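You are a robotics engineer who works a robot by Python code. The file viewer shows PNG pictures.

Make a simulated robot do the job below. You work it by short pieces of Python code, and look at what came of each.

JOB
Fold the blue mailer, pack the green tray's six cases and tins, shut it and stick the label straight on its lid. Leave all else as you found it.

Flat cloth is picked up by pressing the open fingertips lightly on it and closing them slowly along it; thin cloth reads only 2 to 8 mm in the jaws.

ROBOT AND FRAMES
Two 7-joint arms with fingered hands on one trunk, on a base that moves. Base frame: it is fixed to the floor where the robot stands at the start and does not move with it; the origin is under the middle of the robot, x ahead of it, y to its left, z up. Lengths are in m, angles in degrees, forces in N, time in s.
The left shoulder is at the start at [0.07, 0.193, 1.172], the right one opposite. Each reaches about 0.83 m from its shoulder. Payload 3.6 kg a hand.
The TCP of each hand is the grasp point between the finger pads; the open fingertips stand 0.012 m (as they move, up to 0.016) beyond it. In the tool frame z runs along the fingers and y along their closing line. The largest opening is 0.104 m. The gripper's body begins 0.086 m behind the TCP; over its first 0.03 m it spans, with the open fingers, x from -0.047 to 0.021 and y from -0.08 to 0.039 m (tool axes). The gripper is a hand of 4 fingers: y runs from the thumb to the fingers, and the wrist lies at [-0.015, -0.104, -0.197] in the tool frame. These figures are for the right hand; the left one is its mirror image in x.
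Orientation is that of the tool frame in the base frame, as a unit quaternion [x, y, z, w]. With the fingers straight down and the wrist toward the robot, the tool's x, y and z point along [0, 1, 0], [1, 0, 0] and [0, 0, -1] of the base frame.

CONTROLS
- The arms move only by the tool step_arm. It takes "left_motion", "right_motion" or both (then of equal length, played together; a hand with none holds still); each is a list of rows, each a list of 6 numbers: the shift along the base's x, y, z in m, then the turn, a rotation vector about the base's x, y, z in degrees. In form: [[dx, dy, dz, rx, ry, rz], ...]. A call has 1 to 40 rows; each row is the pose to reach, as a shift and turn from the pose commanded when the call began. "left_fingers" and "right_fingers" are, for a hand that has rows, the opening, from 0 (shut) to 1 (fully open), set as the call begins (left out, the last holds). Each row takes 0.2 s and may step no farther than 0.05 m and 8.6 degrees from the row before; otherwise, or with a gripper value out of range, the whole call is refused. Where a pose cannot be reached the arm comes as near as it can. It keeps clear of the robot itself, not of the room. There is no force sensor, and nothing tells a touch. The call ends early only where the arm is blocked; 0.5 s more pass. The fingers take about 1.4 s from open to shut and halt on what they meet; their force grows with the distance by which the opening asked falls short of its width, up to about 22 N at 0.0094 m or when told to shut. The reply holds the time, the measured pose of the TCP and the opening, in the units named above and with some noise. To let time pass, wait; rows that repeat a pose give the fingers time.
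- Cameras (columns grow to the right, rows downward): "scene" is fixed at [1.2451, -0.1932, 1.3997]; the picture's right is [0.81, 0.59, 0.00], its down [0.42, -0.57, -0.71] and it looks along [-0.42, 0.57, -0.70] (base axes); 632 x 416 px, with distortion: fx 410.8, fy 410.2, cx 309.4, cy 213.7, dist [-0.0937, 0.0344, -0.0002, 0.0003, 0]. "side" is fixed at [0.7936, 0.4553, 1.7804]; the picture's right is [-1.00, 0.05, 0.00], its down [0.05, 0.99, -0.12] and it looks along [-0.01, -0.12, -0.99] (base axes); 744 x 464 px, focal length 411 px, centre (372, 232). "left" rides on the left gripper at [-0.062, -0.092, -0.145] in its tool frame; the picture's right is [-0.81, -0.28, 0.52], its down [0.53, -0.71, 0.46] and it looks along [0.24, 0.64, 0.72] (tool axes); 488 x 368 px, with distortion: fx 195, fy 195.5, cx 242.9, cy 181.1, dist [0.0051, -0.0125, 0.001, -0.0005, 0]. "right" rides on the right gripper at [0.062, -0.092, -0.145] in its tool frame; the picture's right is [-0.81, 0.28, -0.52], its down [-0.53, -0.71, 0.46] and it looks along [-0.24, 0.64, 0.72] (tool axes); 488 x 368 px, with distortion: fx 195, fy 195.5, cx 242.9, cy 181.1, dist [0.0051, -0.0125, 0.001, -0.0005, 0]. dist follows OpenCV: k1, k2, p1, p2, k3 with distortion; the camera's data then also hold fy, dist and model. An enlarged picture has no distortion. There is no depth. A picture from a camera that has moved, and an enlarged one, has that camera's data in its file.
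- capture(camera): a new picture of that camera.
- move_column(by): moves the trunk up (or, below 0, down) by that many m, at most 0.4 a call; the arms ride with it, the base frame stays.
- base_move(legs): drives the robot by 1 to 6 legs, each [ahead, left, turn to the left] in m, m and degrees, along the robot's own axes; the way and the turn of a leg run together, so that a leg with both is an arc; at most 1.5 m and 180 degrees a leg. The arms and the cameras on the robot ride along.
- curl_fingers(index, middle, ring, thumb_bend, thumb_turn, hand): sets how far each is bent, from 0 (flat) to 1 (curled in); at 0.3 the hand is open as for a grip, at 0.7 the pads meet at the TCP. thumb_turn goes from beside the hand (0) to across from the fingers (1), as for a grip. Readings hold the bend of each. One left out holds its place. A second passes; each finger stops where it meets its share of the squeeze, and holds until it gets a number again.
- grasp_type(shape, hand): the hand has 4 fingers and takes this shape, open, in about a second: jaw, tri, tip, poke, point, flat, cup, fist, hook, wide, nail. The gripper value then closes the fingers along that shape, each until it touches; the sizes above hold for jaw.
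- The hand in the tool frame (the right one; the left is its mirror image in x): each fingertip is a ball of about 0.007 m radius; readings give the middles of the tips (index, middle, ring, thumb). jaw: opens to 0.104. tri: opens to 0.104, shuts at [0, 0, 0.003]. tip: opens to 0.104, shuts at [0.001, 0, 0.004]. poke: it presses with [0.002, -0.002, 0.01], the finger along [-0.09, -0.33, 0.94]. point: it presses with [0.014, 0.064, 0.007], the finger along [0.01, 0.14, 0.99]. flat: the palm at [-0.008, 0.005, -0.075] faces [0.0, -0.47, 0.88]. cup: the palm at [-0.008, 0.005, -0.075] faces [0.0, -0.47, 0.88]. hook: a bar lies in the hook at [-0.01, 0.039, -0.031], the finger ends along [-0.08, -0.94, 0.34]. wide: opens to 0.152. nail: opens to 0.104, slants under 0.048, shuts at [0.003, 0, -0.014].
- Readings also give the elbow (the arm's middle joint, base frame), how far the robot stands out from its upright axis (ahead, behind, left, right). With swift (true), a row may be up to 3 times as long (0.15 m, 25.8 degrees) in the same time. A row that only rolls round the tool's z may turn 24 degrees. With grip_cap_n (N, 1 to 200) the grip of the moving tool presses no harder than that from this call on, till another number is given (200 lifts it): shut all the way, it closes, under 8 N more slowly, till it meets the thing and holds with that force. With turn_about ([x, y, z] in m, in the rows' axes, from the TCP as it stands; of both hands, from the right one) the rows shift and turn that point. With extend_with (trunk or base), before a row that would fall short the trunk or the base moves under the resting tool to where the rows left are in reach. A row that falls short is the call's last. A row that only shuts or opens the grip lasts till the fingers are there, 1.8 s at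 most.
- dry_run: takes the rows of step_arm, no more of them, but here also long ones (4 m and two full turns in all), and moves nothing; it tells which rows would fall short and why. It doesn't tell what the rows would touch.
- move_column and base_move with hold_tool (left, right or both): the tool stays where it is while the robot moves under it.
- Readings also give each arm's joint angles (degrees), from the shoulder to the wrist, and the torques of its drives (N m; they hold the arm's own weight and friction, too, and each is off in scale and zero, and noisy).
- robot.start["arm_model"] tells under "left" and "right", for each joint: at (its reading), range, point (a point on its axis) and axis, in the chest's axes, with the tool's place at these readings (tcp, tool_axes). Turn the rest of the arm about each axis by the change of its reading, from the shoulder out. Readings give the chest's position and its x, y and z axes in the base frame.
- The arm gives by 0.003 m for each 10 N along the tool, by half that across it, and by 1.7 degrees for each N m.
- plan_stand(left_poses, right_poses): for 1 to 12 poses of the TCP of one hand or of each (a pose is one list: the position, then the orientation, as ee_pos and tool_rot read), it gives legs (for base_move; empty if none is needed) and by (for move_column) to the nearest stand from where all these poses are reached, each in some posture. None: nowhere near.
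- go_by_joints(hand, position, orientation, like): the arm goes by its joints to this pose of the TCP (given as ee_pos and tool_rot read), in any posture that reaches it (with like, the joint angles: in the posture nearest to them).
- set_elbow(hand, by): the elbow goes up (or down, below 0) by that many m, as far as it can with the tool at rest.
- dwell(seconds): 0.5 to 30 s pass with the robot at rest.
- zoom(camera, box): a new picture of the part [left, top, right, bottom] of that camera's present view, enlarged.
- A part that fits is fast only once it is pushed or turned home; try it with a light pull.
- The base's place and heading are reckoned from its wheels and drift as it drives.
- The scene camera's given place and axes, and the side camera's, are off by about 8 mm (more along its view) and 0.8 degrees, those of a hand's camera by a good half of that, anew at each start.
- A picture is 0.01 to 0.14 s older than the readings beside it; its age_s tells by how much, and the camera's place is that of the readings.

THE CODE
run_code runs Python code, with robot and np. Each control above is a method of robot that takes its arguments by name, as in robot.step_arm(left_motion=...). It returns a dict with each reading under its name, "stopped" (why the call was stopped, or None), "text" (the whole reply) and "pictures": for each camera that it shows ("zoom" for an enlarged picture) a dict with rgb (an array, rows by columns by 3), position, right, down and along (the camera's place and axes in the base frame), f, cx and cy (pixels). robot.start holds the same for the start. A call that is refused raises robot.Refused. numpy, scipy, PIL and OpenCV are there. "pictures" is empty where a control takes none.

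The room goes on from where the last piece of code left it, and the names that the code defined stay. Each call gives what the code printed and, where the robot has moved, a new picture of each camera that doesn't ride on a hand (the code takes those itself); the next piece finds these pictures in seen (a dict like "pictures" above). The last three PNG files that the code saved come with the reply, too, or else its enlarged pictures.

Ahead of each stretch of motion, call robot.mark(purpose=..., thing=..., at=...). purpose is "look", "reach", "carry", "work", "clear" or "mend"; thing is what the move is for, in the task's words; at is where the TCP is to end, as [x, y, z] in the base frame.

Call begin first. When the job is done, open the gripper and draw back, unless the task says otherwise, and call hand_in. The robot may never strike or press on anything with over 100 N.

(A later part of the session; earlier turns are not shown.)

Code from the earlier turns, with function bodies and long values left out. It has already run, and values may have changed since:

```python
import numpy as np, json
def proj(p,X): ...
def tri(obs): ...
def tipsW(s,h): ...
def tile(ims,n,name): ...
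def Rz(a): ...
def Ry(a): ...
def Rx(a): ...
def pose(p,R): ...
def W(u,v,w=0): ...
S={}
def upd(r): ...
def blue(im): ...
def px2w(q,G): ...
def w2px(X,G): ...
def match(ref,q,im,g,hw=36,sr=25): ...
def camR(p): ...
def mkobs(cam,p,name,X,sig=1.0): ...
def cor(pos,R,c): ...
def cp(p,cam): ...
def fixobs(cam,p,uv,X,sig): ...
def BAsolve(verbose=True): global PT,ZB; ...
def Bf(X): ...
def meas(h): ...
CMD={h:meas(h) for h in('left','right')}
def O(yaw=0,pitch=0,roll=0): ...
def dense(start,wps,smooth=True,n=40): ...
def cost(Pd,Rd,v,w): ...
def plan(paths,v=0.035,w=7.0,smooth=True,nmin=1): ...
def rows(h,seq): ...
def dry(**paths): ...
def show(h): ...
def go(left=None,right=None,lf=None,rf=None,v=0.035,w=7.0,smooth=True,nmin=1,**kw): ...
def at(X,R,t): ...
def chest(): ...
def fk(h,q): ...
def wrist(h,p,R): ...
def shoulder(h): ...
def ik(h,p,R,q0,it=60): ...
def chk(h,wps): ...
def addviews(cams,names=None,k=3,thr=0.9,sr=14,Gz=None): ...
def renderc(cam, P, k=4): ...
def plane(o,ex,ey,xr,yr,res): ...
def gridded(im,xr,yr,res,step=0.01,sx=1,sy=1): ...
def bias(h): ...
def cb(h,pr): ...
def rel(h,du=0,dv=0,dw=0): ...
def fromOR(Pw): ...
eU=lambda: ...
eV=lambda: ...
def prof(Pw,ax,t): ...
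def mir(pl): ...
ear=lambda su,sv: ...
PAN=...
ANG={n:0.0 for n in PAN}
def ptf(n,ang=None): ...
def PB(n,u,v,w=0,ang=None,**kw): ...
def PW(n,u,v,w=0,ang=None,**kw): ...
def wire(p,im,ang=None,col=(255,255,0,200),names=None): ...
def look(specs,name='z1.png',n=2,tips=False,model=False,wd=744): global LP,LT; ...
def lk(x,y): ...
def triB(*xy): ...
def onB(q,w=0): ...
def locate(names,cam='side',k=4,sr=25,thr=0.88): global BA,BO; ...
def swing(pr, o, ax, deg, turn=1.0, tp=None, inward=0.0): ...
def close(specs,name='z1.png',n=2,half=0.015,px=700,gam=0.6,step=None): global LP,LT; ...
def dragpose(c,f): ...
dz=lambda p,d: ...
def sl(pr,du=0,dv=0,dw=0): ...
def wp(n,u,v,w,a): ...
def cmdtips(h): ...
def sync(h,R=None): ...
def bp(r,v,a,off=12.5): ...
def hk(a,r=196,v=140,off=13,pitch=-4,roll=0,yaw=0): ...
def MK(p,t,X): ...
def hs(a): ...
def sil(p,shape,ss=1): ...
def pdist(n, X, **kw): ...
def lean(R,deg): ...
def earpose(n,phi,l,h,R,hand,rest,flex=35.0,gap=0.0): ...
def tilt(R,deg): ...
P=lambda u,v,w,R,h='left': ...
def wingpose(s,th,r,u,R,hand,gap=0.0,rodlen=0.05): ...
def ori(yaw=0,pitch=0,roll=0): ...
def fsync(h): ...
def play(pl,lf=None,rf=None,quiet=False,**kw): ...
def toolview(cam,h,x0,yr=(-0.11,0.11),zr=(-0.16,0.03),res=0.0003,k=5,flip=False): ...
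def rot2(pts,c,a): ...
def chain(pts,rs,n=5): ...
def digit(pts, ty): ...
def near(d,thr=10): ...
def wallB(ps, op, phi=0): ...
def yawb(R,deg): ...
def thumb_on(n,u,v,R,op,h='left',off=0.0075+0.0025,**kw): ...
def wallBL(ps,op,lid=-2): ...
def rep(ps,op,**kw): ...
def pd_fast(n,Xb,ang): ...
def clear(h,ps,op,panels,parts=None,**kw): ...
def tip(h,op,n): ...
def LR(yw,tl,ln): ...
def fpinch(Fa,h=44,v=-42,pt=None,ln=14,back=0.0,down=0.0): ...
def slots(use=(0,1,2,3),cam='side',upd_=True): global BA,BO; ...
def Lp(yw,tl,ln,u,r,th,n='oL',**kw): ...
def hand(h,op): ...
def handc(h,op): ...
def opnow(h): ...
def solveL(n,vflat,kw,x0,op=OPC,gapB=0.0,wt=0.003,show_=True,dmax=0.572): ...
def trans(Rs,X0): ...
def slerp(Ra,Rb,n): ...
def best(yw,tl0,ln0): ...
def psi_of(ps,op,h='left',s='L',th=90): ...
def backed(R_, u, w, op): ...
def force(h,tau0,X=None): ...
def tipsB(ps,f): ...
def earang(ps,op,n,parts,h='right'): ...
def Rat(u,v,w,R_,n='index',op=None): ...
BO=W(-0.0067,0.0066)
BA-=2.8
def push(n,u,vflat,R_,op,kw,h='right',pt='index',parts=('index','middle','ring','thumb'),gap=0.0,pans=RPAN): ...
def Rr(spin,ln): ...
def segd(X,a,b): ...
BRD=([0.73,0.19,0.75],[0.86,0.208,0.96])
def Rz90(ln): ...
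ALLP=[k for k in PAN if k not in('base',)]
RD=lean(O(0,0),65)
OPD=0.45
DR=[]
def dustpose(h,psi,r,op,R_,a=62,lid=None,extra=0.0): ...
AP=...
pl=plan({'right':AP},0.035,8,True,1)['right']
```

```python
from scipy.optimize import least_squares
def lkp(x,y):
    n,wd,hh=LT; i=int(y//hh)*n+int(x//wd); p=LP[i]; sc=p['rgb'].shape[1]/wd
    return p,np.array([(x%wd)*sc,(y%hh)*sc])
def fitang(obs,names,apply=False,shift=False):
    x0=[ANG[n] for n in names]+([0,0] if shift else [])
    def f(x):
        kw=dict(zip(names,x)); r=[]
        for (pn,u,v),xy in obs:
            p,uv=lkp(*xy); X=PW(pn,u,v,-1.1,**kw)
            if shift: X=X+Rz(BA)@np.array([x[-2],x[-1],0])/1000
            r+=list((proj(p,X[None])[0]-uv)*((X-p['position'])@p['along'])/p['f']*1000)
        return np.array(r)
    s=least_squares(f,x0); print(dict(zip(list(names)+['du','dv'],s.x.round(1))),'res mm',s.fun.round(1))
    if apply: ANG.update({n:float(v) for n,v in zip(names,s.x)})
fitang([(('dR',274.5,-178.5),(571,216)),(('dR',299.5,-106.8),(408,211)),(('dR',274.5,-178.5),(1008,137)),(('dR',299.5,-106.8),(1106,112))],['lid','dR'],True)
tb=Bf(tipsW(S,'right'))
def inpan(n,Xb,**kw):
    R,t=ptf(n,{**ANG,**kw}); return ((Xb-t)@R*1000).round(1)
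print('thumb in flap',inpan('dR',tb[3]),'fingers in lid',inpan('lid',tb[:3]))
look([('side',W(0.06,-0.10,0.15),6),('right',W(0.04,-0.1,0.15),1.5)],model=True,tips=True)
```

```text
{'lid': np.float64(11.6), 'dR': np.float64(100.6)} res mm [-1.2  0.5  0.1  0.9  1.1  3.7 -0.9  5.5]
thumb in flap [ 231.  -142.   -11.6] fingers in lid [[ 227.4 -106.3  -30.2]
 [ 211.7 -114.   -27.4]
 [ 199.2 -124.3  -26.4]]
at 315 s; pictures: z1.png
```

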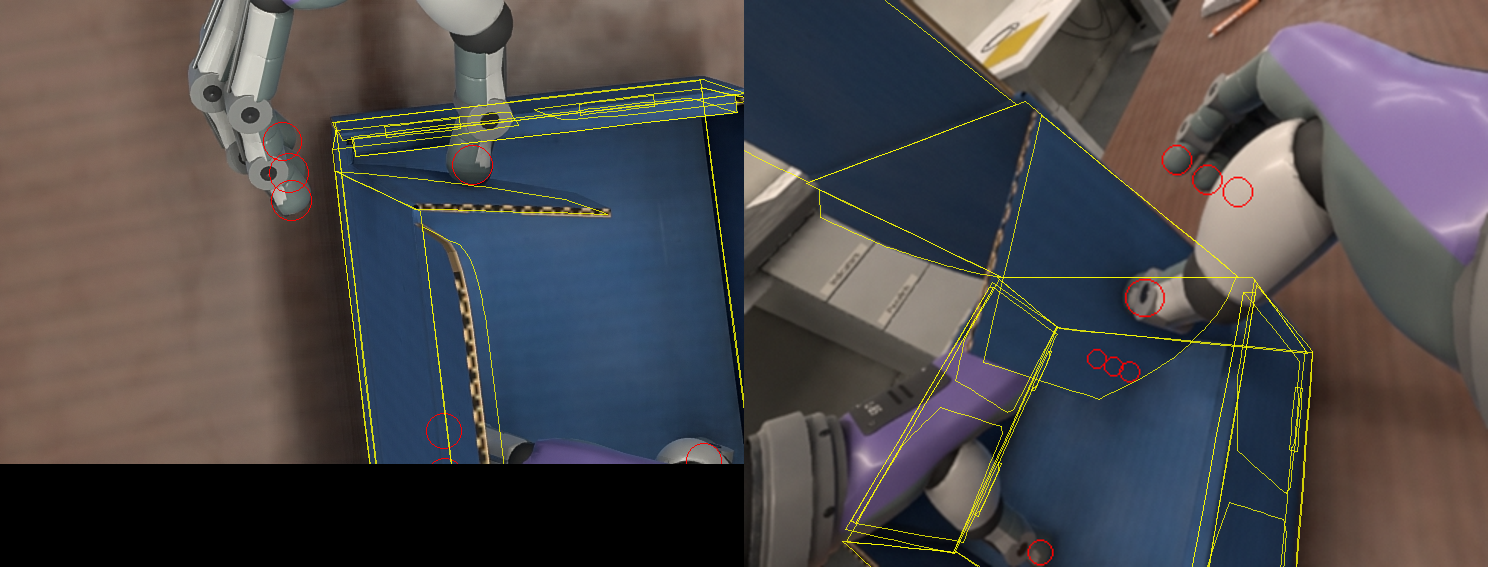

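```python
def dustpinch(h,psi,r,lid,R_,a):
    for op in np.arange(0.6,0.02,-0.01):
        ps,k,off,kw=dustpose(h,psi,r,op,R_,a=a,lid=lid); d=clear(h,ps,op,['lid'],('index','middle','ring'),**kw)
        if min(d.values())<0.3: break
    return ps,op,kw
Q=[]
for psi,r,lid in ((122,32,6),(138,30.5,3),(151,29,2)):
    ps,op,kw=dustpinch('right',psi,r,lid,RD,70); Q.append((ps,op)); print(psi,round(op,2),(Bf(ps[0])*1000).round(1),near(clear('right',ps,op,ALLP,**kw),8))
MK('work','blue mailer: crease the right dust flap',Q[-1][0])
go(right=[Q[0][0]],rf=Q[0][1],v=0.005,quiet=True)
go(right=[Q[1][0],Q[2][0]],rf=Q[2][1],v=0.003)
ANG.update(dR=150,lid=2)
look([('side',W(0.06,-0.08,0.15),6),('right',W(0.04,-0.1,0.15),1.5)],model=False,tips=True)
```

```text
122 0.25 [  68.1 -102.   151. ] {'index/lid': 0.4, 'middle/lid': -0.1, 'ring/lid': 0.7, 'index/dR': 6.9, 'middle/dR': 2.1, 'ring/dR': 0.8, 'thumb/dR': -0.0}
138 0.2 [ 74.2 -94.3 152.5] {'index/lid': -0.0, 'middle/lid': 0.2, 'ring/lid': 0.5, 'middle/dR': 7.0, 'ring/dR': 1.2, 'thumb/dR': -0.3}
151 0.15 [ 78.  -89.8 152.6] {'index/lid': -0.1, 'middle/lid': 0.4, 'ring/lid': 0.9, 'ring/dR': 3.4, 'thumb/dR': -0.3}
right tcp [ 77.3 -90.4 153.3] err [-0.7 -0.6  0.7] 0.1 deg open 0.0143 tips [[89.1, -84.5, 157.6], [89.7, -93.4, 141.5], [89.6, -102.0, 128.8], [65.7, -88.6, 151.5]] 
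   q [65.9, 36.3, -65.7, 109.9, 21.0, -26.1, 104.2] tau [10.44, -0.45, 6.58, 6.54, -0.4, 1.07, -0.04] elbow [-180. -525.  226.]
at 318 s; pictures: scene, side, z1.png
```

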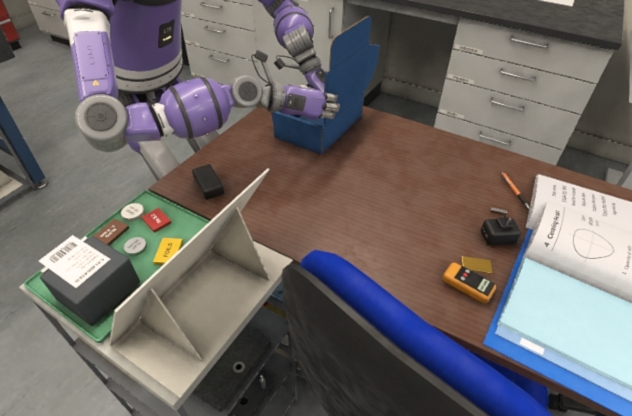

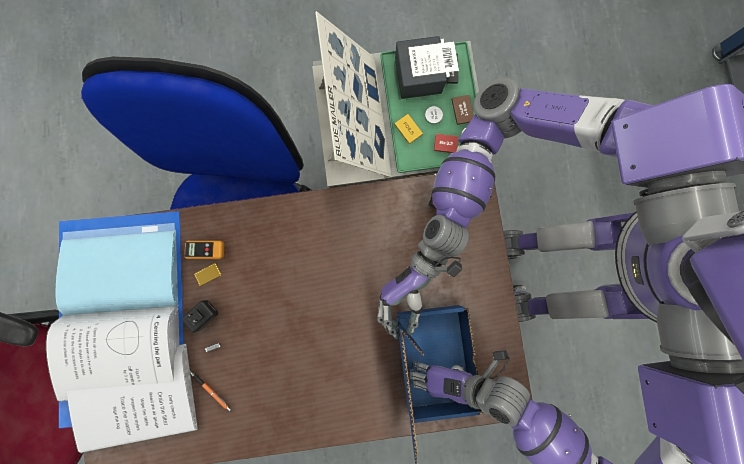

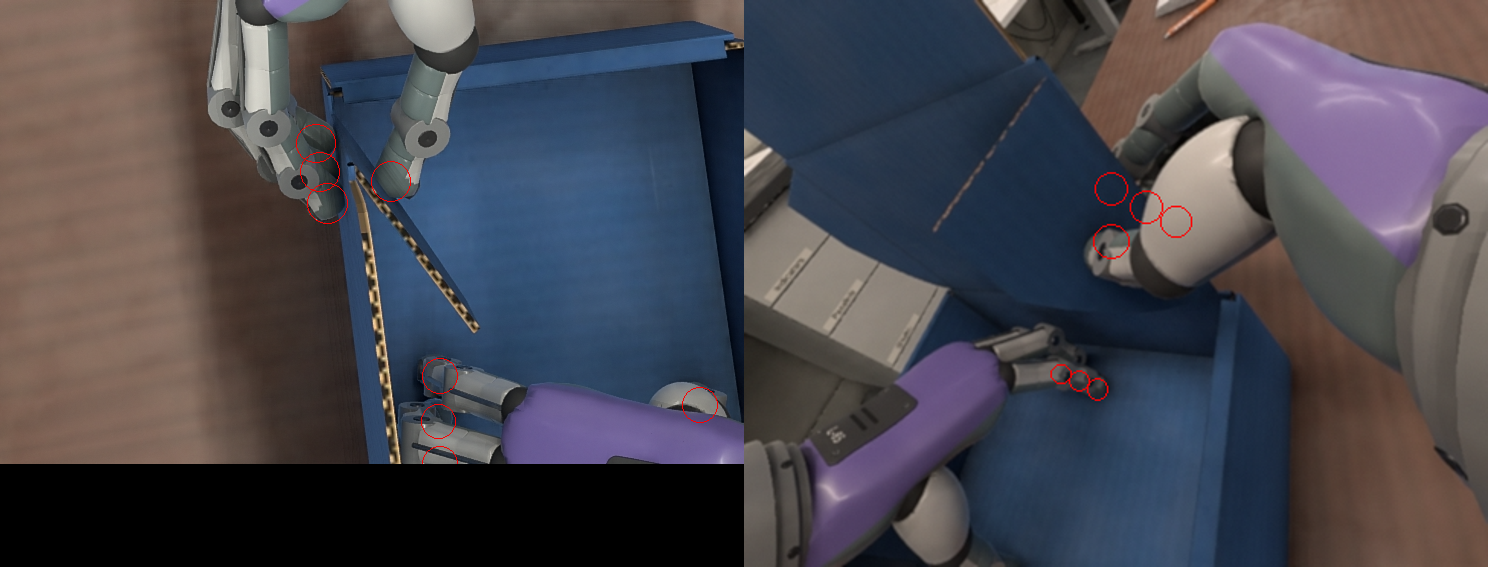

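```python
print(triB((477,330),(935,232)),triB((357,170),(1046,78)))
for q in (triB((477,330),(935,232))[0],triB((357,170),(1046,78))[0]): print(inpan('lid',q/1000),inpan('dR',q/1000))
fitang([(('dR',274.5,-178.5),(477,330)),(('dR',299.5,-106.8),(354,166))],['lid','dR'],False)
```

```text
(array([ 44.9, -43.1, 197.2]), array([1.4, 1.4])) (array([  80.8, -103.4,  223.6]), array([0.2, 0.2]))
[273.3 -43.1  39.9] [ 273.3 -182.5   -4.8]
[ 301.  -103.4    5. ] [ 301.  -112.8   -4.7]
{'lid': np.float64(4.3), 'dR': np.float64(150.9)} res mm [-0.3 -0.4 -0.1 -2.4]
at 318 s; pictures: none, as the robot has not moved
```

```python
p0,R0_=CMD['right']
go(right=[(p0+eV()*0.001,R0_)],rf=0.118,nmin=2,quiet=True)
look([('side',W(0.06,-0.08,0.15),6)],name='z2.png',n=1)
MK('clear','blue mailer: right dust flap',W(0.06,-0.15,0.152))
go(right=[(W(0.066,-0.105,0.152),RD),(W(0.058,-0.150,0.153),RD)],rf=0.5,v=0.012)
ANG.update(dR=92,lid=4)
look([('side',W(0.06,-0.08,0.15),6),('scene',W(0.04,-0.1,0.15),4)],model=False,tips=True)
```

```text
right tcp [  56.4 -148.7  152.8] err [-1.6  1.3 -0.2] 0.1 deg open 0.0516 tips [[90.7, -142.9, 156.9], [89.6, -150.1, 140.6], [89.4, -160.0, 128.2], [22.7, -145.7, 151.8]] 
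   q [62.6, 47.4, -64.2, 116.0, 23.8, -20.8, 103.3] tau [9.9, 2.89, 6.91, 5.57, -0.32, 0.94, -0.11] elbow [-210. -570.  248.]
at 321 s; pictures: scene, side, z2.png, z1.png
```

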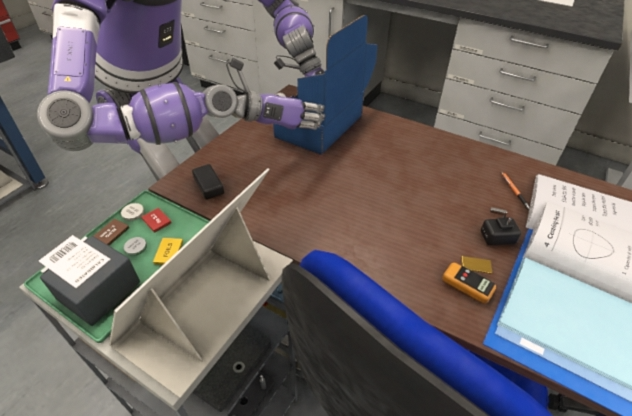

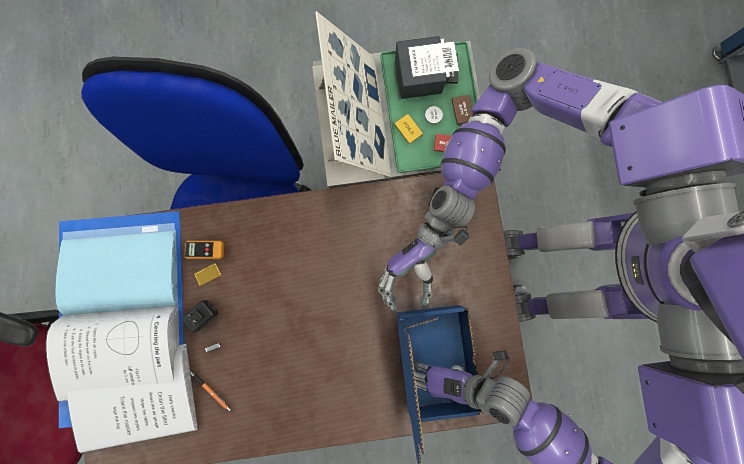

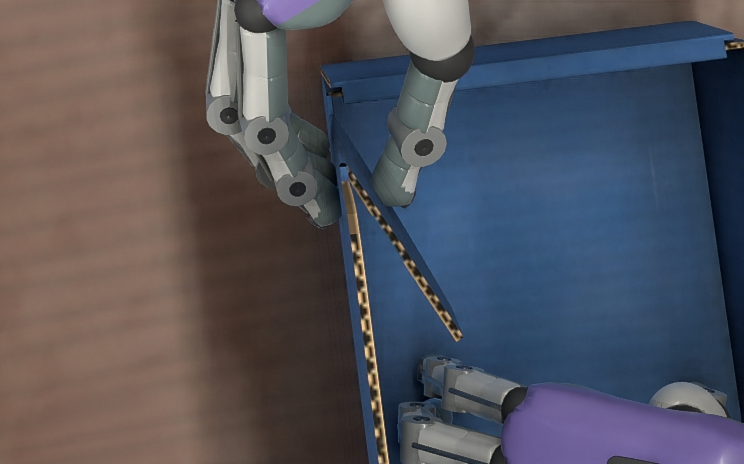

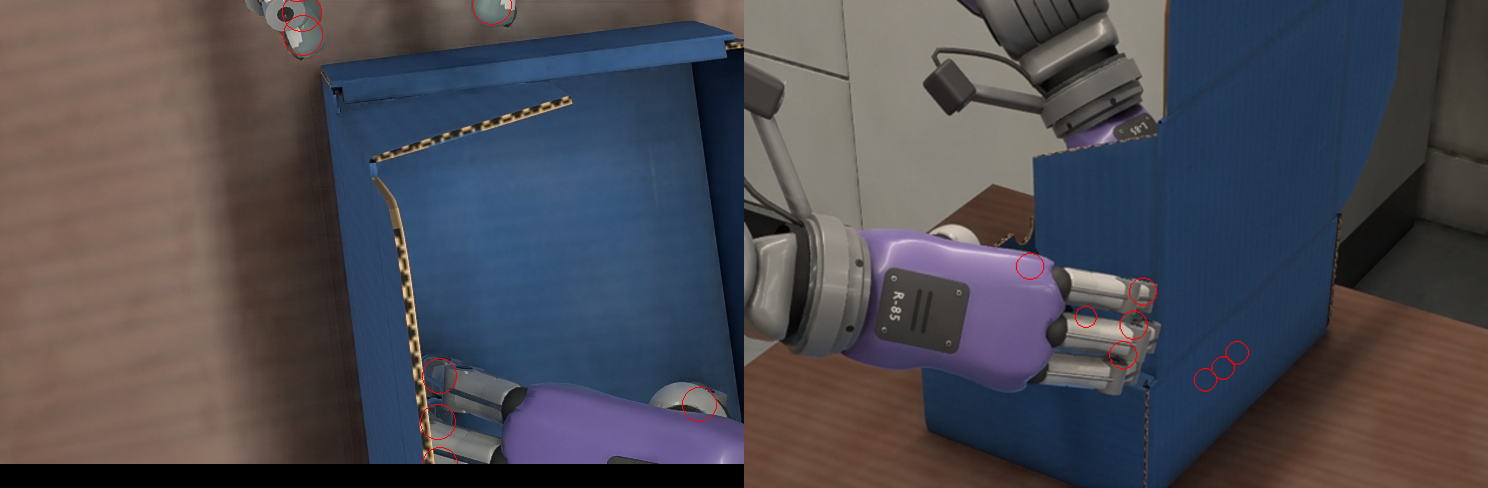

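```python
fitang([(('dR',274.5,-178.5),(572,100)),(('dR',301,-106.8),(372,160)),(('dR',274.5,-178.5),(1033,156)),(('dR',301,-106.8),(1160,136))],['lid','dR'],True)
look([('side',W(0.06,-0.10,0.12),6),('right',W(0.06,-0.11,0.09),3),('left',W(0.06,-0.11,0.1),2),('scene',W(0.07,-0.11,0.09),6)],model=False,tips=False)
```

```text
{'lid': np.float64(6.4), 'dR': np.float64(84.4)} res mm [-0.9  0.5 -0.4 -0.9  1.1  2.  -1.  -1.1]
at 321 s; pictures: z1.png
```

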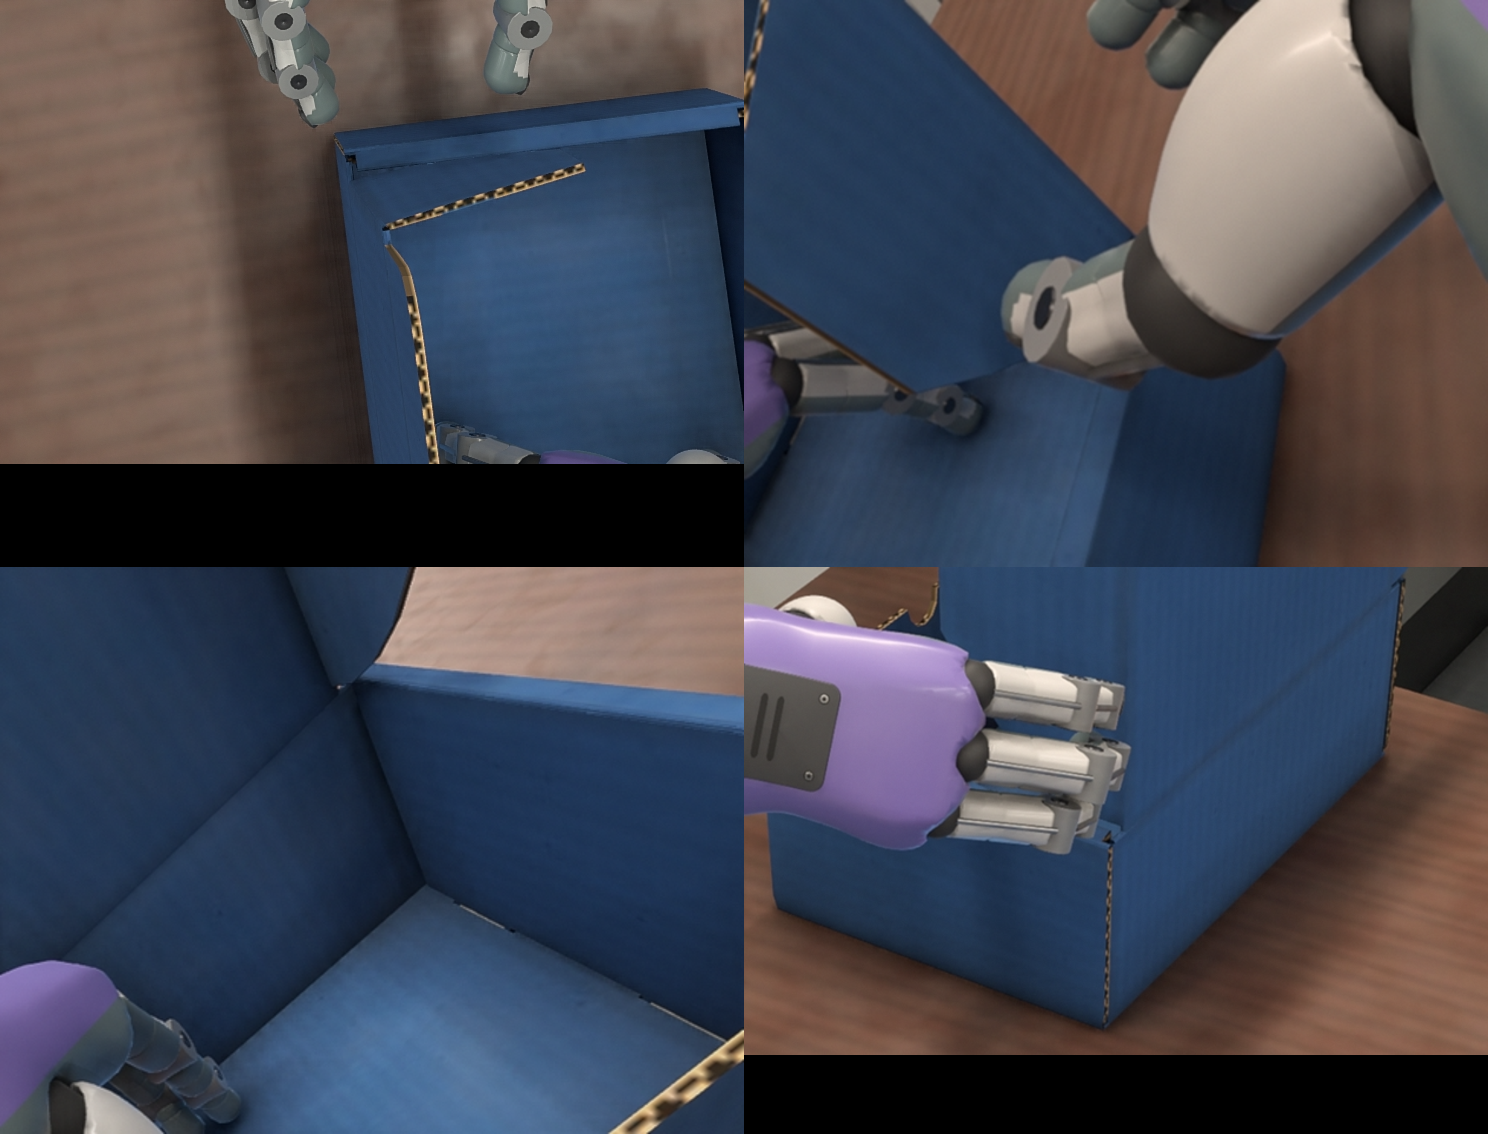

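```python
Q=[]
ps0,_,_,_=dustpose('right',88,48,0.5,RD,a=70,lid=6)
for psi,r,lid in ((115,44,5),(140,40.5,4),(164,37.5,3)):
    ps,op,kw=dustpinch('right',psi,r,lid,RD,70); Q.append((ps,op)); print(psi,round(op,2),(Bf(ps[0])*1000).round(1),near(clear('right',ps,op,ALLP,**kw),8))
print((Bf(ps0[0])*1000).round(1))
MK('work','blue mailer: crease the right dust flap',Q[-1][0])
go(right=[ps0,Q[0][0]],rf=Q[0][1]+0.03,v=0.014,quiet=True)
go(right=[Q[1][0],Q[2][0]],rf=Q[2][1],v=0.005)
look([('side',W(0.06,-0.08,0.15),6),('right',W(0.04,-0.1,0.15),1.5)],model=False,tips=False)
```

```text
115 0.36 [  63.2 -101.1  151.5] {'index/lid': -0.0, 'middle/lid': -0.3, 'ring/lid': 0.1, 'index/dR': 6.9, 'middle/dR': 2.7, 'ring/dR': 0.3, 'thumb/dR': -0.0}
140 0.26 [ 70.  -86.1 152.2] {'index/lid': 0.3, 'middle/lid': 0.3, 'ring/lid': 0.3, 'ring/dR': 5.7, 'thumb/dR': -0.0}
164 0.12 [ 78.2 -77.1 152.1] {'index/lid': -0.2, 'middle/lid': 0.1, 'ring/lid': 0.3, 'ring/dR': 5.6, 'thumb/dR': -0.2}
[  65.3 -121.9  150.5]
right tcp [ 77.5 -79.9 152.5] err [-0.7 -2.8  0.3] 0.3 deg open 0.0132 tips [[87.4, -75.9, 156.8], [88.6, -82.0, 141.3], [90.5, -92.6, 128.4], [71.5, -80.1, 152.6]] 
   q [65.0, 34.0, -64.8, 109.0, 20.3, -27.5, 103.3] tau [9.9, -2.9, 6.24, 7.41, -0.26, 1.67, 0.02] elbow [-175. -510.  220.]
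at 324 s; pictures: scene, side, z1.png
```

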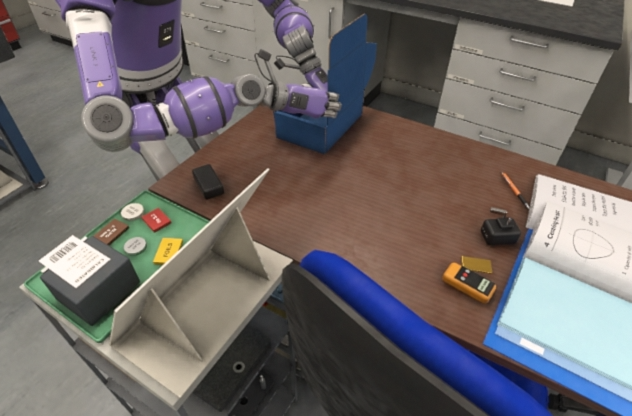

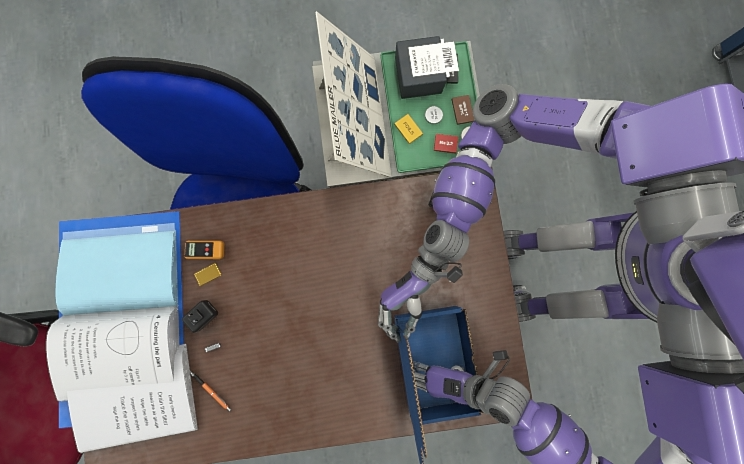

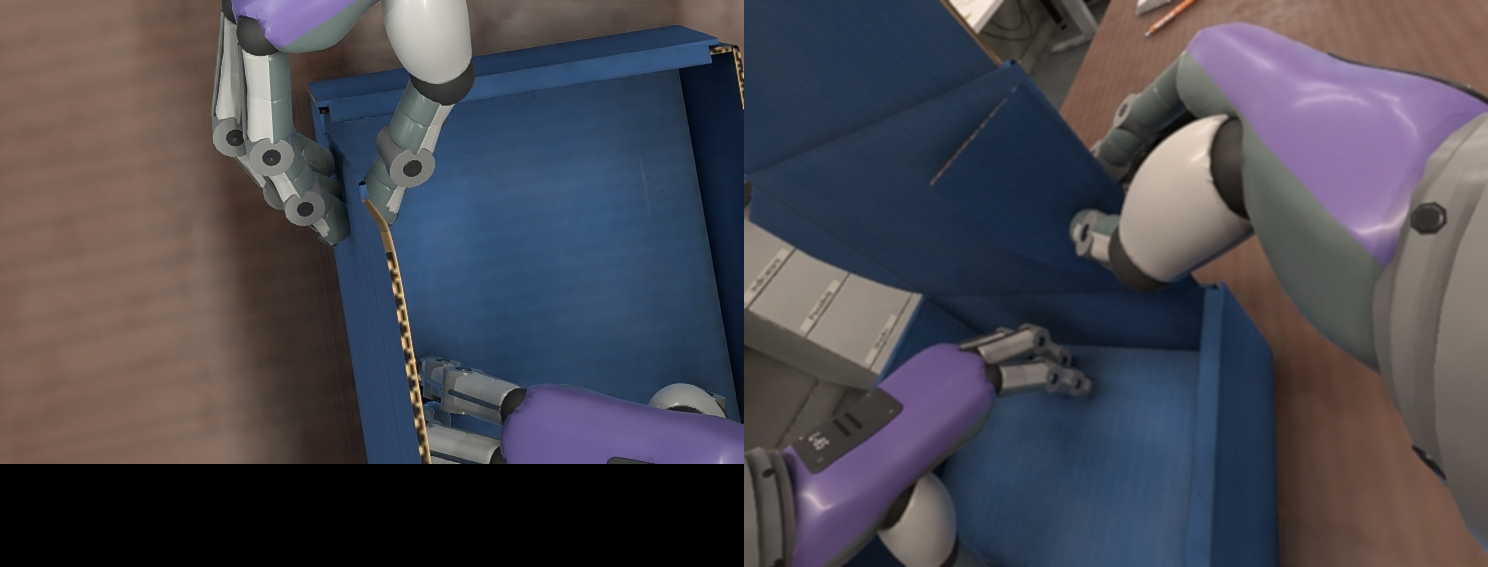

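```python
MK('clear','blue mailer: right dust flap',W(0.045,-0.15,0.153))
go(right=[(W(0.068,-0.100,0.152),RD),(W(0.045,-0.150,0.153),RD)],rf=0.5,v=0.014)
slots(upd_=False)
look([('side',W(0.03,-0.08,0.1),5),('scene',W(0.02,-0.1,0.13),4),('side',W(0.03,0.08,0.1),5),('scene',W(0.06,0.06,0.1),4)],model=True,tips=False)
```

```text
right tcp [  42.9 -149.4  153.3] err [-2.1  0.6  0.3] 0.2 deg open 0.051 tips [[76.0, -143.1, 156.2], [75.6, -150.3, 142.0], [76.5, -161.2, 129.0], [9.1, -146.3, 151.2]] 
   q [60.4, 48.5, -63.2, 118.6, 21.3, -21.7, 104.9] tau [8.19, 3.07, 7.34, 6.01, -0.52, 0.92, -0.14] elbow [-219. -576.  248.]
too few slots 0
at 326 s; pictures: scene, side, z1.png
```

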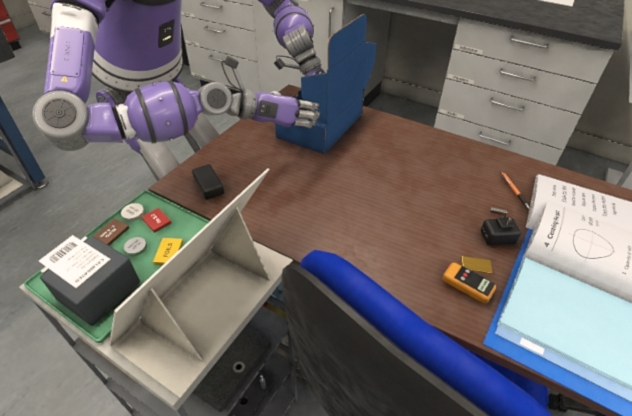

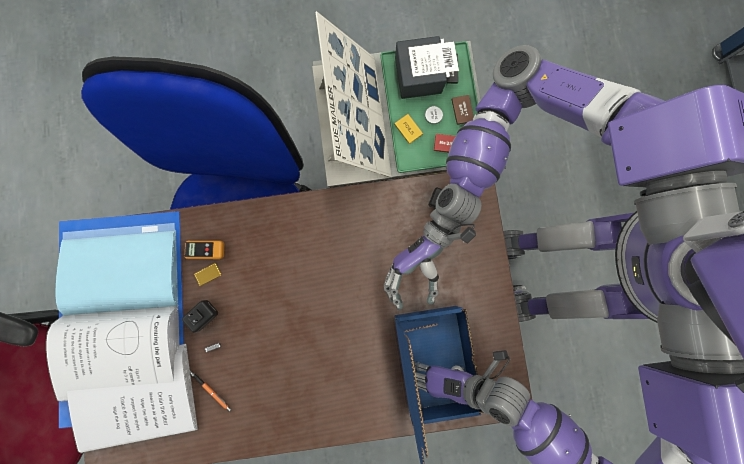

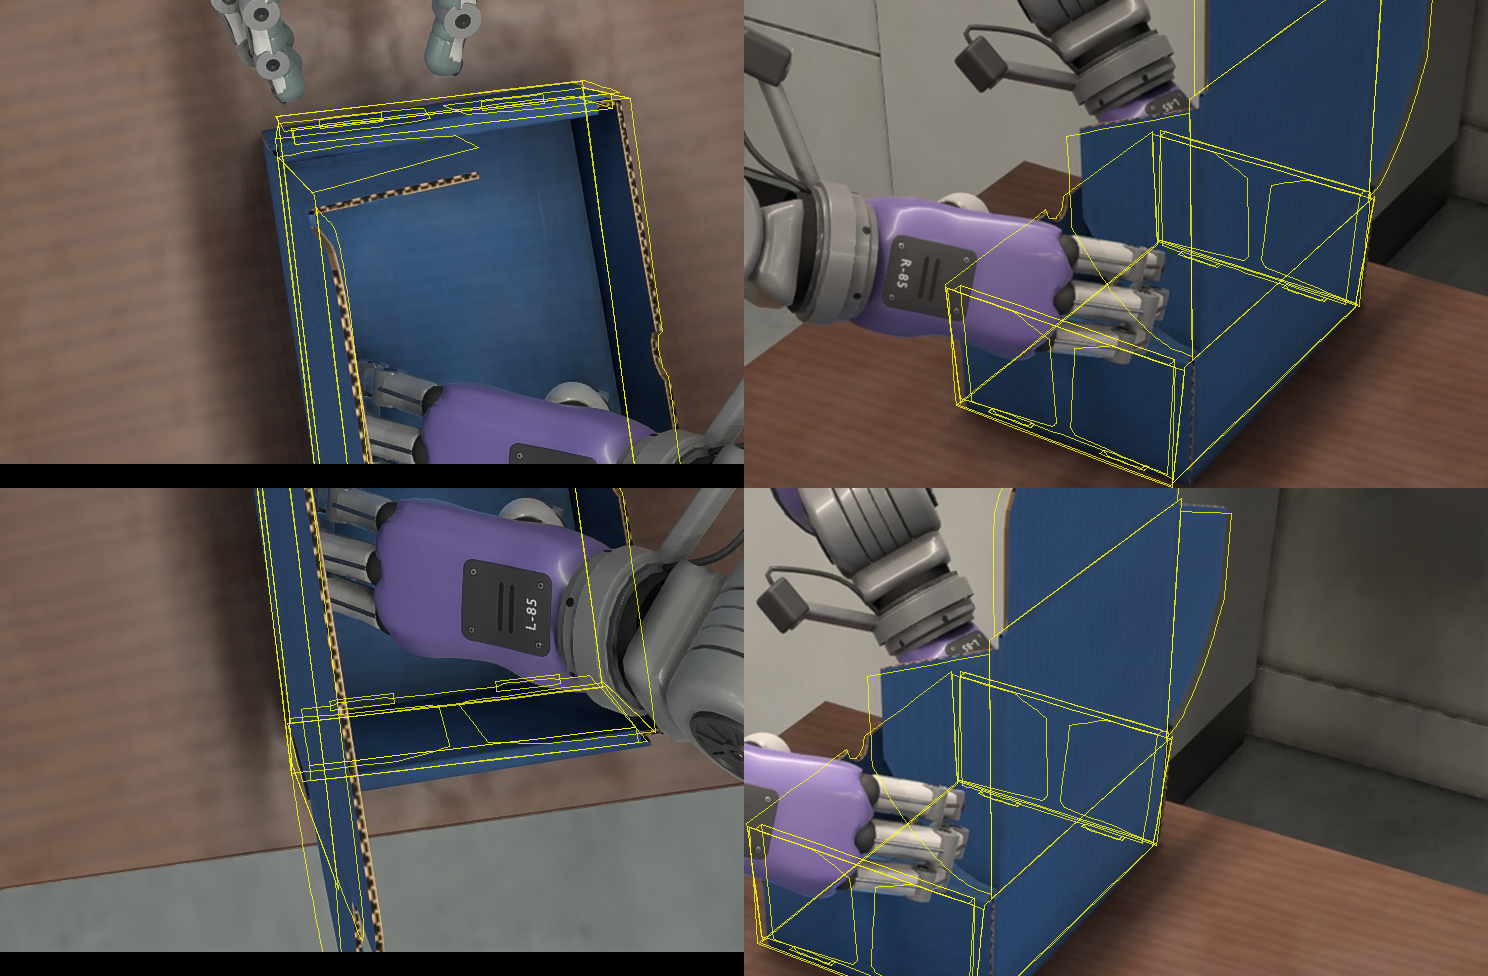

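```python
def fitbox(obs,names=(),apply=True,pose=True):
    global BO,BA
    x0=[ANG[n] for n in names]+[0,0,0]
    def f(x):
        kw=dict(zip(names,x)); r=[]; du,dv,dt=x[-3:] if pose else (0,0,0)
        for pt,xy in obs:
            p,uv=lkp(*xy); Xb=PB(pt[0],pt[1],pt[2],pt[3] if len(pt)>3 else -1.1,**kw)
            X=W(*(Rz(dt)@Xb+np.array([du,dv,0])/1000))
            r+=list((proj(p,X[None])[0]-uv)*((X-p['position'])@p['along'])/p['f']*1000)
        return np.array(r+list(1e-3*np.array(x[-3:])))
    s=least_squares(f,x0); print({k:round(float(v),1) for k,v in zip(list(names)+['du','dv','dt'],s.x)},'res mm',s.fun[:-3].round(1).tolist())
    if apply:
        ANG.update({n:float(v) for n,v in zip(names,s.x)})
        if pose: BO=W(s.x[-3]/1000,s.x[-2]/1000); BA=BA+s.x[-1]
fitbox([(('oR',76.2,-199,-2.5),(262,131)),(('F',-157.5,-114.8),(619,101)),(('B',76.2,-114.8,-2.5),(1191,483)),(('B',76.2,114.8,-2.5),(1357,306)),(('oL',-76.2,199,-2.5),(651,744)),
        (('dR',274.5,-178.5),(479,175)),(('dR',301,-106.8),(313,212)),(('dR',274.5,-178.5),(1080,128)),(('dL',274.5,178.5),(1229,508))],['lid','dR'])
look([('side',W(0.03,-0.08,0.1),5),('scene',W(0.02,-0.1,0.13),4),('side',W(0.03,0.08,0.1),5),('scene',W(0.06,0.06,0.1),4)],model=True,tips=False)
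print(BO,BA)
```

```text
{'lid': 8.2, 'dR': 91.8, 'du': 2.8, 'dv': 2.3, 'dt': 1.8} res mm [5.5, 4.0, -1.2, -0.6, -1.5, 0.6, 1.4, -0.6, -1.8, 0.4, -1.3, 0.5, -1.2, -2.5, 1.4, 2.7, -2.4, 0.7]
[0.6684 0.6609 0.7419] 5.366078686138054
at 326 s; pictures: z1.png
```

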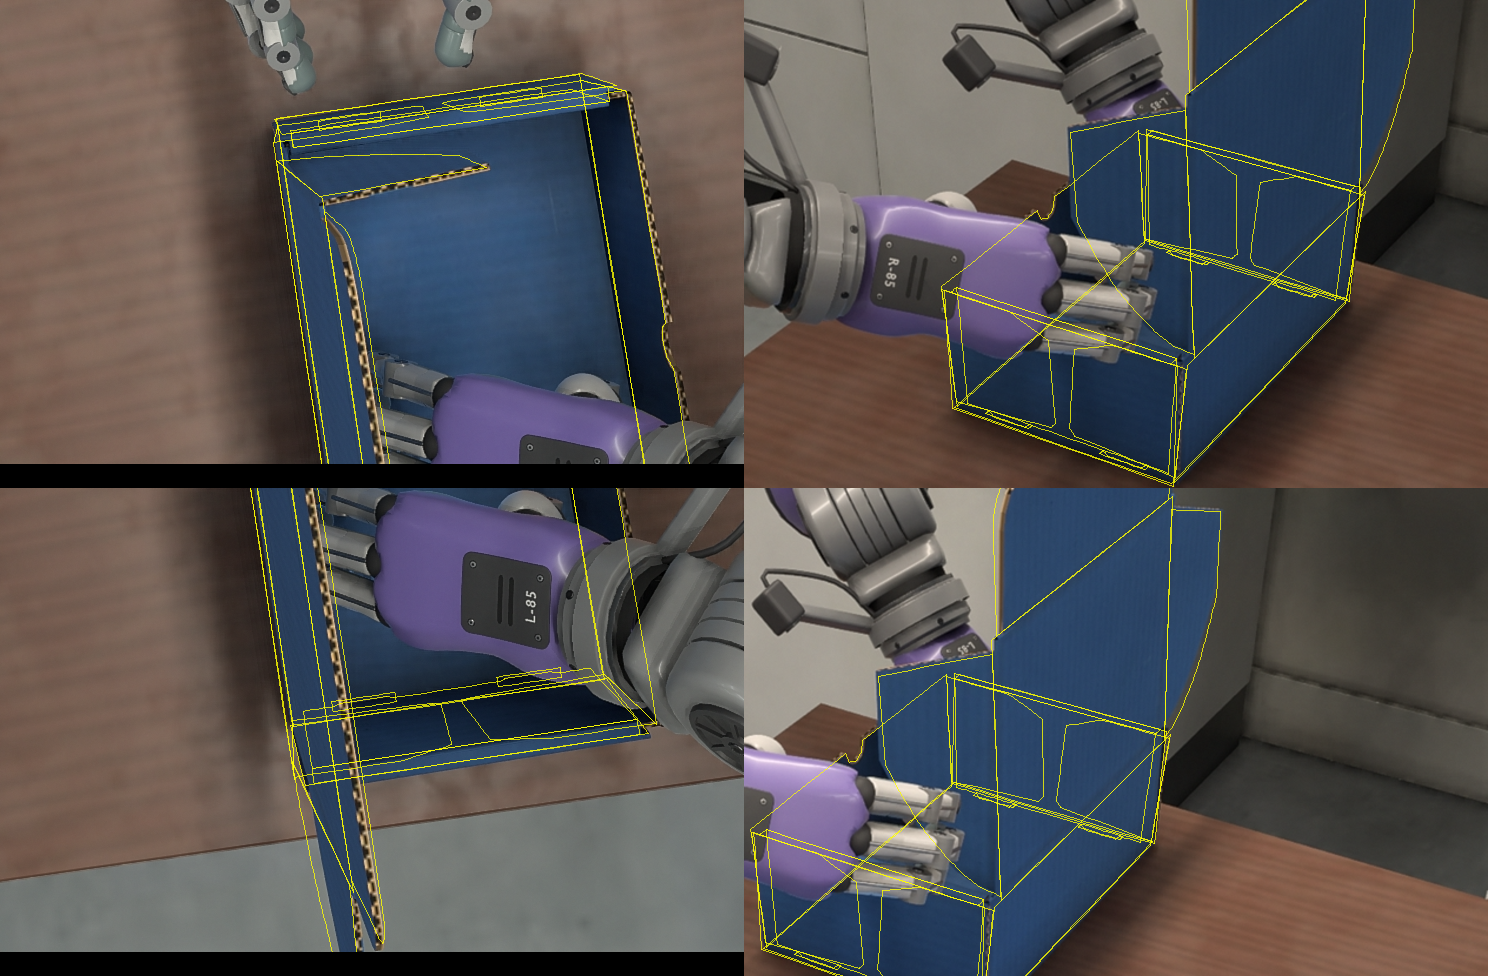

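```python
BO0,BA0=BO.copy(),BA
pL,RL=CMD['left']; pLb=Bf(pL); RLb=Rz(-BA)@RL
up=(pL+np.array([0,0,0.006]),RL)
BO=np.array([0.668,0.530,BO[2]]); BA=3.5     # the place wanted
dragL=(W(*pLb)+np.array([0,0,0.006]),Rz(BA)@RLb)
stR=[(W(0.0,-0.10,0.16),lean(O(0,0),55)),(W(-0.04,-0.17,0.15),lean(O(5,0),35)),(W(-0.07,-0.19,0.14),lean(O(10,0),20))]
inR=[(W(-0.075,-0.14,0.13),lean(O(10,0),12)),(W(-0.068,-0.07,0.122),lean(O(10,0),4)),(W(-0.012,-0.028,0.106),O(10,1.3)),(W(-0.004,-0.022,0.035),O(10,1.3))]
ARp=(W(-0.004,-0.022,0.002),O(10,1.3))
LD=lean(O(0,0),-65)
DL=[dustpose('left',psi,r,OPD,LD,extra=ex)[0] for psi,r,ex in ((0,60,6),(25,57,0),(50,53,0),(75,49,0),(100,46,0))]
outL=[(W(-0.008,0.024,0.06),O(-10,1.3)),(W(-0.015,0.04,0.112),lean(O(-10,0),-3)),(W(-0.012,0.14,0.135),lean(O(-10,0),-28)),(W(0.035,0.215,0.142),lean(O(-8,0),-52)),(W(0.12,0.21,0.143),LD),DL[0]]
for ps in DL: print((Bf(ps[0])*1000).round(1))
def scan(h,start,wps,op,thr=14,pans=None,v=0.02,w=5,**kw):
    sv=CMD[h]; CMD[h]=start; pl=plan({h:wps},v,w,True,1)[h]; CMD[h]=sv
    for ps in pl:
        d=near(clear(h,ps,op,pans or ALLP+['desk'],**kw),thr)
        if d: print(h,(Bf(ps[0])*1000).round(),d)
    return pl
scan('right',stR[-1],inR,0.85); scan('left',dragL,outL,0.6)
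chk('left',[dragL]+outL+DL[1:]); chk('right',stR+inR)
BO1,BA1=BO.copy(),BA; BO,BA=BO0,BA0
```

```text
[125.6 171.6 145.4]
[ 92.  167.  142.9]
[ 73.4 152.5 141.5]
[ 63.3 132.9 140.8]
[ 61.6 112.2 140.7]
right [-71. -96. 125.] {'middle/dR': 12.8, 'ring/dR': 12.1}
right [-69. -77. 123.] {'ring/dR': 8.1}
left [125. 191. 144.] {'thumb/dL': 4.1}
left [126. 172. 145.] {'thumb/dL': -0.5}
left [-5. 20.  8.] d 0.342 q [ 38.  30. -49. 122.   1. -77.  45.] e 0.0000 elbow [-274.  289.  157.] wrist [-108.   57.  203.]
left [-8. 24. 60.] d 0.307 q [ 41.  29. -46. 130.   4. -88.  45.] e 0.0001 elbow [-260.  288.  160.] wrist [-112.   58.  255.]
left [-15.  40. 112.] d 0.270 q [ 43.  31. -40. 138.  14. -95.  45.] e 0.0001 elbow [-248.  301.  171.] wrist [-115.   83.  307.]
left [-12. 140. 135.] d 0.290 q [ 15.  58.  -2. 134.  56. -51.  37.] e 0.0000 elbow [-354.  418.  262.] wrist [-112.  261.  294.]
left [ 35. 215. 142.] d 0.410 q [ 15.  56.   5. 105. 108. -46.  -2.] e 0.0000 elbow [-354.  414.  255.] wrist [-66. 388. 240.]
left [120. 210. 143.] d 0.485 q [ 39.  48.  -9.  84. 112. -52.   2.] e 0.0000 elbow [-273.  382.  227.] wrist [ 16. 395. 213.]
left [126. 172. 145.] d 0.470 q [ 41.  46. -13.  89. 108. -47.   8.] e 0.0000 elbow [-268.  376.  223.] wrist [ 22. 357. 215.]
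left [ 92. 167. 143.] d 0.444 q [ 32.  49. -10.  96. 108. -44.   9.] e 0.0000 elbow [-299.  387.  226.] wrist [-12. 352. 213.]
left [ 73. 153. 142.] d 0.424 q [ 28.  50.  -9. 102. 107. -40.  11.] e 0.0000 elbow [-315.  391.  227.] wrist [-31. 337. 211.]
left [ 63. 133. 141.] d 0.409 q [ 26.  51. -11. 106. 104. -37.  14.] e 0.0000 elbow [-320.  392.  228.] wrist [-41. 318. 210.]
left [ 62. 112. 141.] d 0.400 q [ 28.  50. -14. 108.  99. -34.  19.] e 0.0000 elbow [-317.  390.  226.] wrist [-42. 297. 210.]
right [   0. -100.  160.] d 0.297 q [ 59.  67. -63. 132.  23. -24. 104.] e 0.0000 elbow [-260. -509.  314.] wrist [-104. -270.  261.]
right [ -40. -170.  150.] d 0.253 q [ 64.  82. -69. 142.  26. -32.  91.] e 0.0000 elbow [-294. -536.  379.] wrist [-142. -303.  298.]
right [ -70. -190.  140.] d 0.218 q [ 55.  82. -58. 143.  32. -41.  73.] e 0.0250 elbow [-300. -536.  375.] wrist [-170. -288.  314.]
right [ -75. -140.  130.] d 0.206 q [ 48.  55. -48. 143.  27. -74.  63.] e 0.0381 elbow [-259. -472.  251.] wrist [-175. -213.  316.]
right [-68. -70. 122.] d 0.240 q [  58.   32.  -64.  143.   11. -102.   66.] e 0.0068 elbow [-195. -375.  196.] wrist [-168. -116.  316.]
right [-12. -28. 106.] d 0.313 q [  63.   23.  -66.  129.    9. -101.   62.] e 0.0000 elbow [-163. -327.  195.] wrist [-116.  -62.  301.]
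right [ -4. -22.  35.] d 0.357 q [ 59.  24. -70. 119.   3. -88.  64.] e 0.0000 elbow [-184. -331.  181.] wrist [-108.  -56.  230.]
at 326 s; pictures: none, as the robot has not moved
```

```python
inR=[(W(-0.015,-0.165,0.148),lean(O(3,0),48)),(W(-0.068,-0.145,0.135),lean(O(8,-3),25)),(W(-0.074,-0.075,0.122),lean(O(10,-3),8)),(W(-0.02,-0.032,0.108),O(10,1.3)),(W(-0.005,-0.022,0.05),O(10,1.3))]
ARp=(W(-0.005,-0.022,0.002),O(10,1.3))
LD=lean(O(0,0),-65)
DL=[dustpose('left',psi,r,OPD,LD,extra=ex)[0] for psi,r,ex in ((0,60,7),(25,57,0),(50,53,0),(75,49,0),(100,46,0))]
outL=[(W(-0.008,0.024,0.06),O(-10,1.3)),(W(-0.012,0.045,0.112),lean(O(-10,0),-3)),(W(-0.008,0.14,0.135),lean(O(-10,0),-28)),(W(0.035,0.21,0.142),lean(O(-8,0),-52)),(W(0.118,0.207,0.144),LD),DL[0]]
a=scan('right',CMD['right'],inR,0.82); b=scan('left',CMD['left'],outL,0.5)
chk('left',outL+DL[1:]); chk('right',inR)
def handhand(pa,opa,pb,opb):
    A=handc('left',opa);B=handc('right',opb)
    Qa=np.vstack([v[0] for v in A.values()]);ra=np.hstack([v[1] for v in A.values()]);Qb=np.vstack([v[0] for v in B.values()]);rb=np.hstack([v[1] for v in B.values()])
    Xa=pa[0]+Qa@pa[1].T;Xb=pb[0]+Qb@pb[1].T
    return (np.linalg.norm(Xa[:,None]-Xb[None],axis=2)-ra[:,None]-rb[None]).min()
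pl=plan({'left':outL,'right':inR},0.03,7,True,1)
print([round(handhand(x,0.5,y,0.82)*1000) for x,y in zip(pl['left'],pl['right'])])
print(robot.dry_run(left_motion=rows('left',pl['left']),right_motion=rows('right',pl['right']))['text'][:400])
```

```text
right [-74. -79. 123.] {'ring/dR': 11.7}
left [-6. 20. 22.] {'index/desk': 11.2, 'middle/desk': 11.2, 'thumb/desk': 11.0}
left [ 37. 210. 142.] {'index/dL': 13.1}
left [125. 192. 145.] {'thumb/dL': 8.0}
left [127. 172. 145.] {'thumb/dL': 4.7}
left [-8. 24. 60.] d 0.298 q [ 34.  55. -33. 132.  20. -70.  47.] e 0.0001 elbow [-299.  279.  240.] wrist [-112.   58.  255.]
left [-12.  45. 112.] d 0.275 q [ 34.  64. -26. 137.  34. -69.  49.] e 0.0000 elbow [-299.  308.  285.] wrist [-112.   88.  307.]
left [ -8. 140. 135.] d 0.360 q [  7. 111. -25. 118.  53.  11.  66.] e 0.0000 elbow [-281.  328.  516.] wrist [-108.  261.  294.]
left [ 35. 210. 142.] d 0.489 q [-29. 114.  -6.  83.  47.  55.  95.] e 0.0000 elbow [-222.  317.  475.] wrist [-66. 383. 240.]
left [118. 207. 144.] d 0.555 q [-57. 126.  12.  57.  57.  69. 116.] e 0.0001 elbow [-155.  279.  420.] wrist [ 14. 392. 214.]
left [127. 172. 145.] d 0.538 q [-53. 127.  13.  65.  58.  63. 113.] e 0.0000 elbow [-150.  275.  433.] wrist [ 23. 357. 215.]
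left [ 92. 167. 143.] d 0.513 q [-47. 122.  10.  75.  56.  60. 108.] e 0.0000 elbow [-173.  292.  446.] wrist [-12. 352. 213.]
left [ 73. 153. 142.] d 0.493 q [-44. 119.   8.  82.  56.  56. 104.] e 0.0000 elbow [-186.  300.  453.] wrist [-31. 337. 211.]
left [ 63. 133. 141.] d 0.474 q [-41. 118.   8.  88.  57.  52. 100.] e 0.0000 elbow [-193.  304.  457.] wrist [-41. 318. 210.]
left [ 62. 112. 141.] d 0.461 q [-41. 118.   9.  91.  58.  49.  97.] e 0.0000 elbow [-193.  304.  458.] wrist [-42. 297. 210.]
right [ -15. -165.  148.] d 0.298 q [ 65.  53. -69. 132.  20. -40.  99.] e 0.0000 elbow [-239. -588.  271.] wrist [-118. -325.  265.]
right [ -68. -145.  135.] d 0.259 q [ 74.  41. -78. 141.  21. -75.  90.] e 0.0000 elbow [-184. -540.  260.] wrist [-159. -256.  306.]
right [-74. -75. 122.] d 0.316 q [  81.   15.  -84.  128.   22. -100.   88.] e 0.0000 elbow [-118. -411.  247.] wrist [-164. -134.  318.]
right [-20. -32. 108.] d 0.394 q [ 85.   4. -87. 110.  20. -99.  83.] e 0.0000 elbow [-101. -351.  262.] wrist [-124.  -66.  303.]
right [ -5. -22.  50.] d 0.432 q [ 82.   3. -91. 100.  16. -89.  83.] e 0.0001 elbow [-113. -345.  245.] wrist [-109.  -56.  245.]
[134, 141, 158, 171, 190, 211, 232, 237, 242, 242, 232, 217, 203, 195, 171]
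every row is in reach
left fingertips at the last pose, as now bent (base frame): [[0.829, 0.842, 0.892], [0.829, 0.85, 0.875], [0.828, 0.859, 0.862], [0.724, 0.836, 0.887]]
right fingertips at the last pose, as now bent (base frame): [[0.694, 0.653, 0.789], [0.699, 0.637, 0.789], [0.704, 0.621, 0.793], [0.631, 0.63, 0.788]]
at 326 s; pictures: scene, side
```

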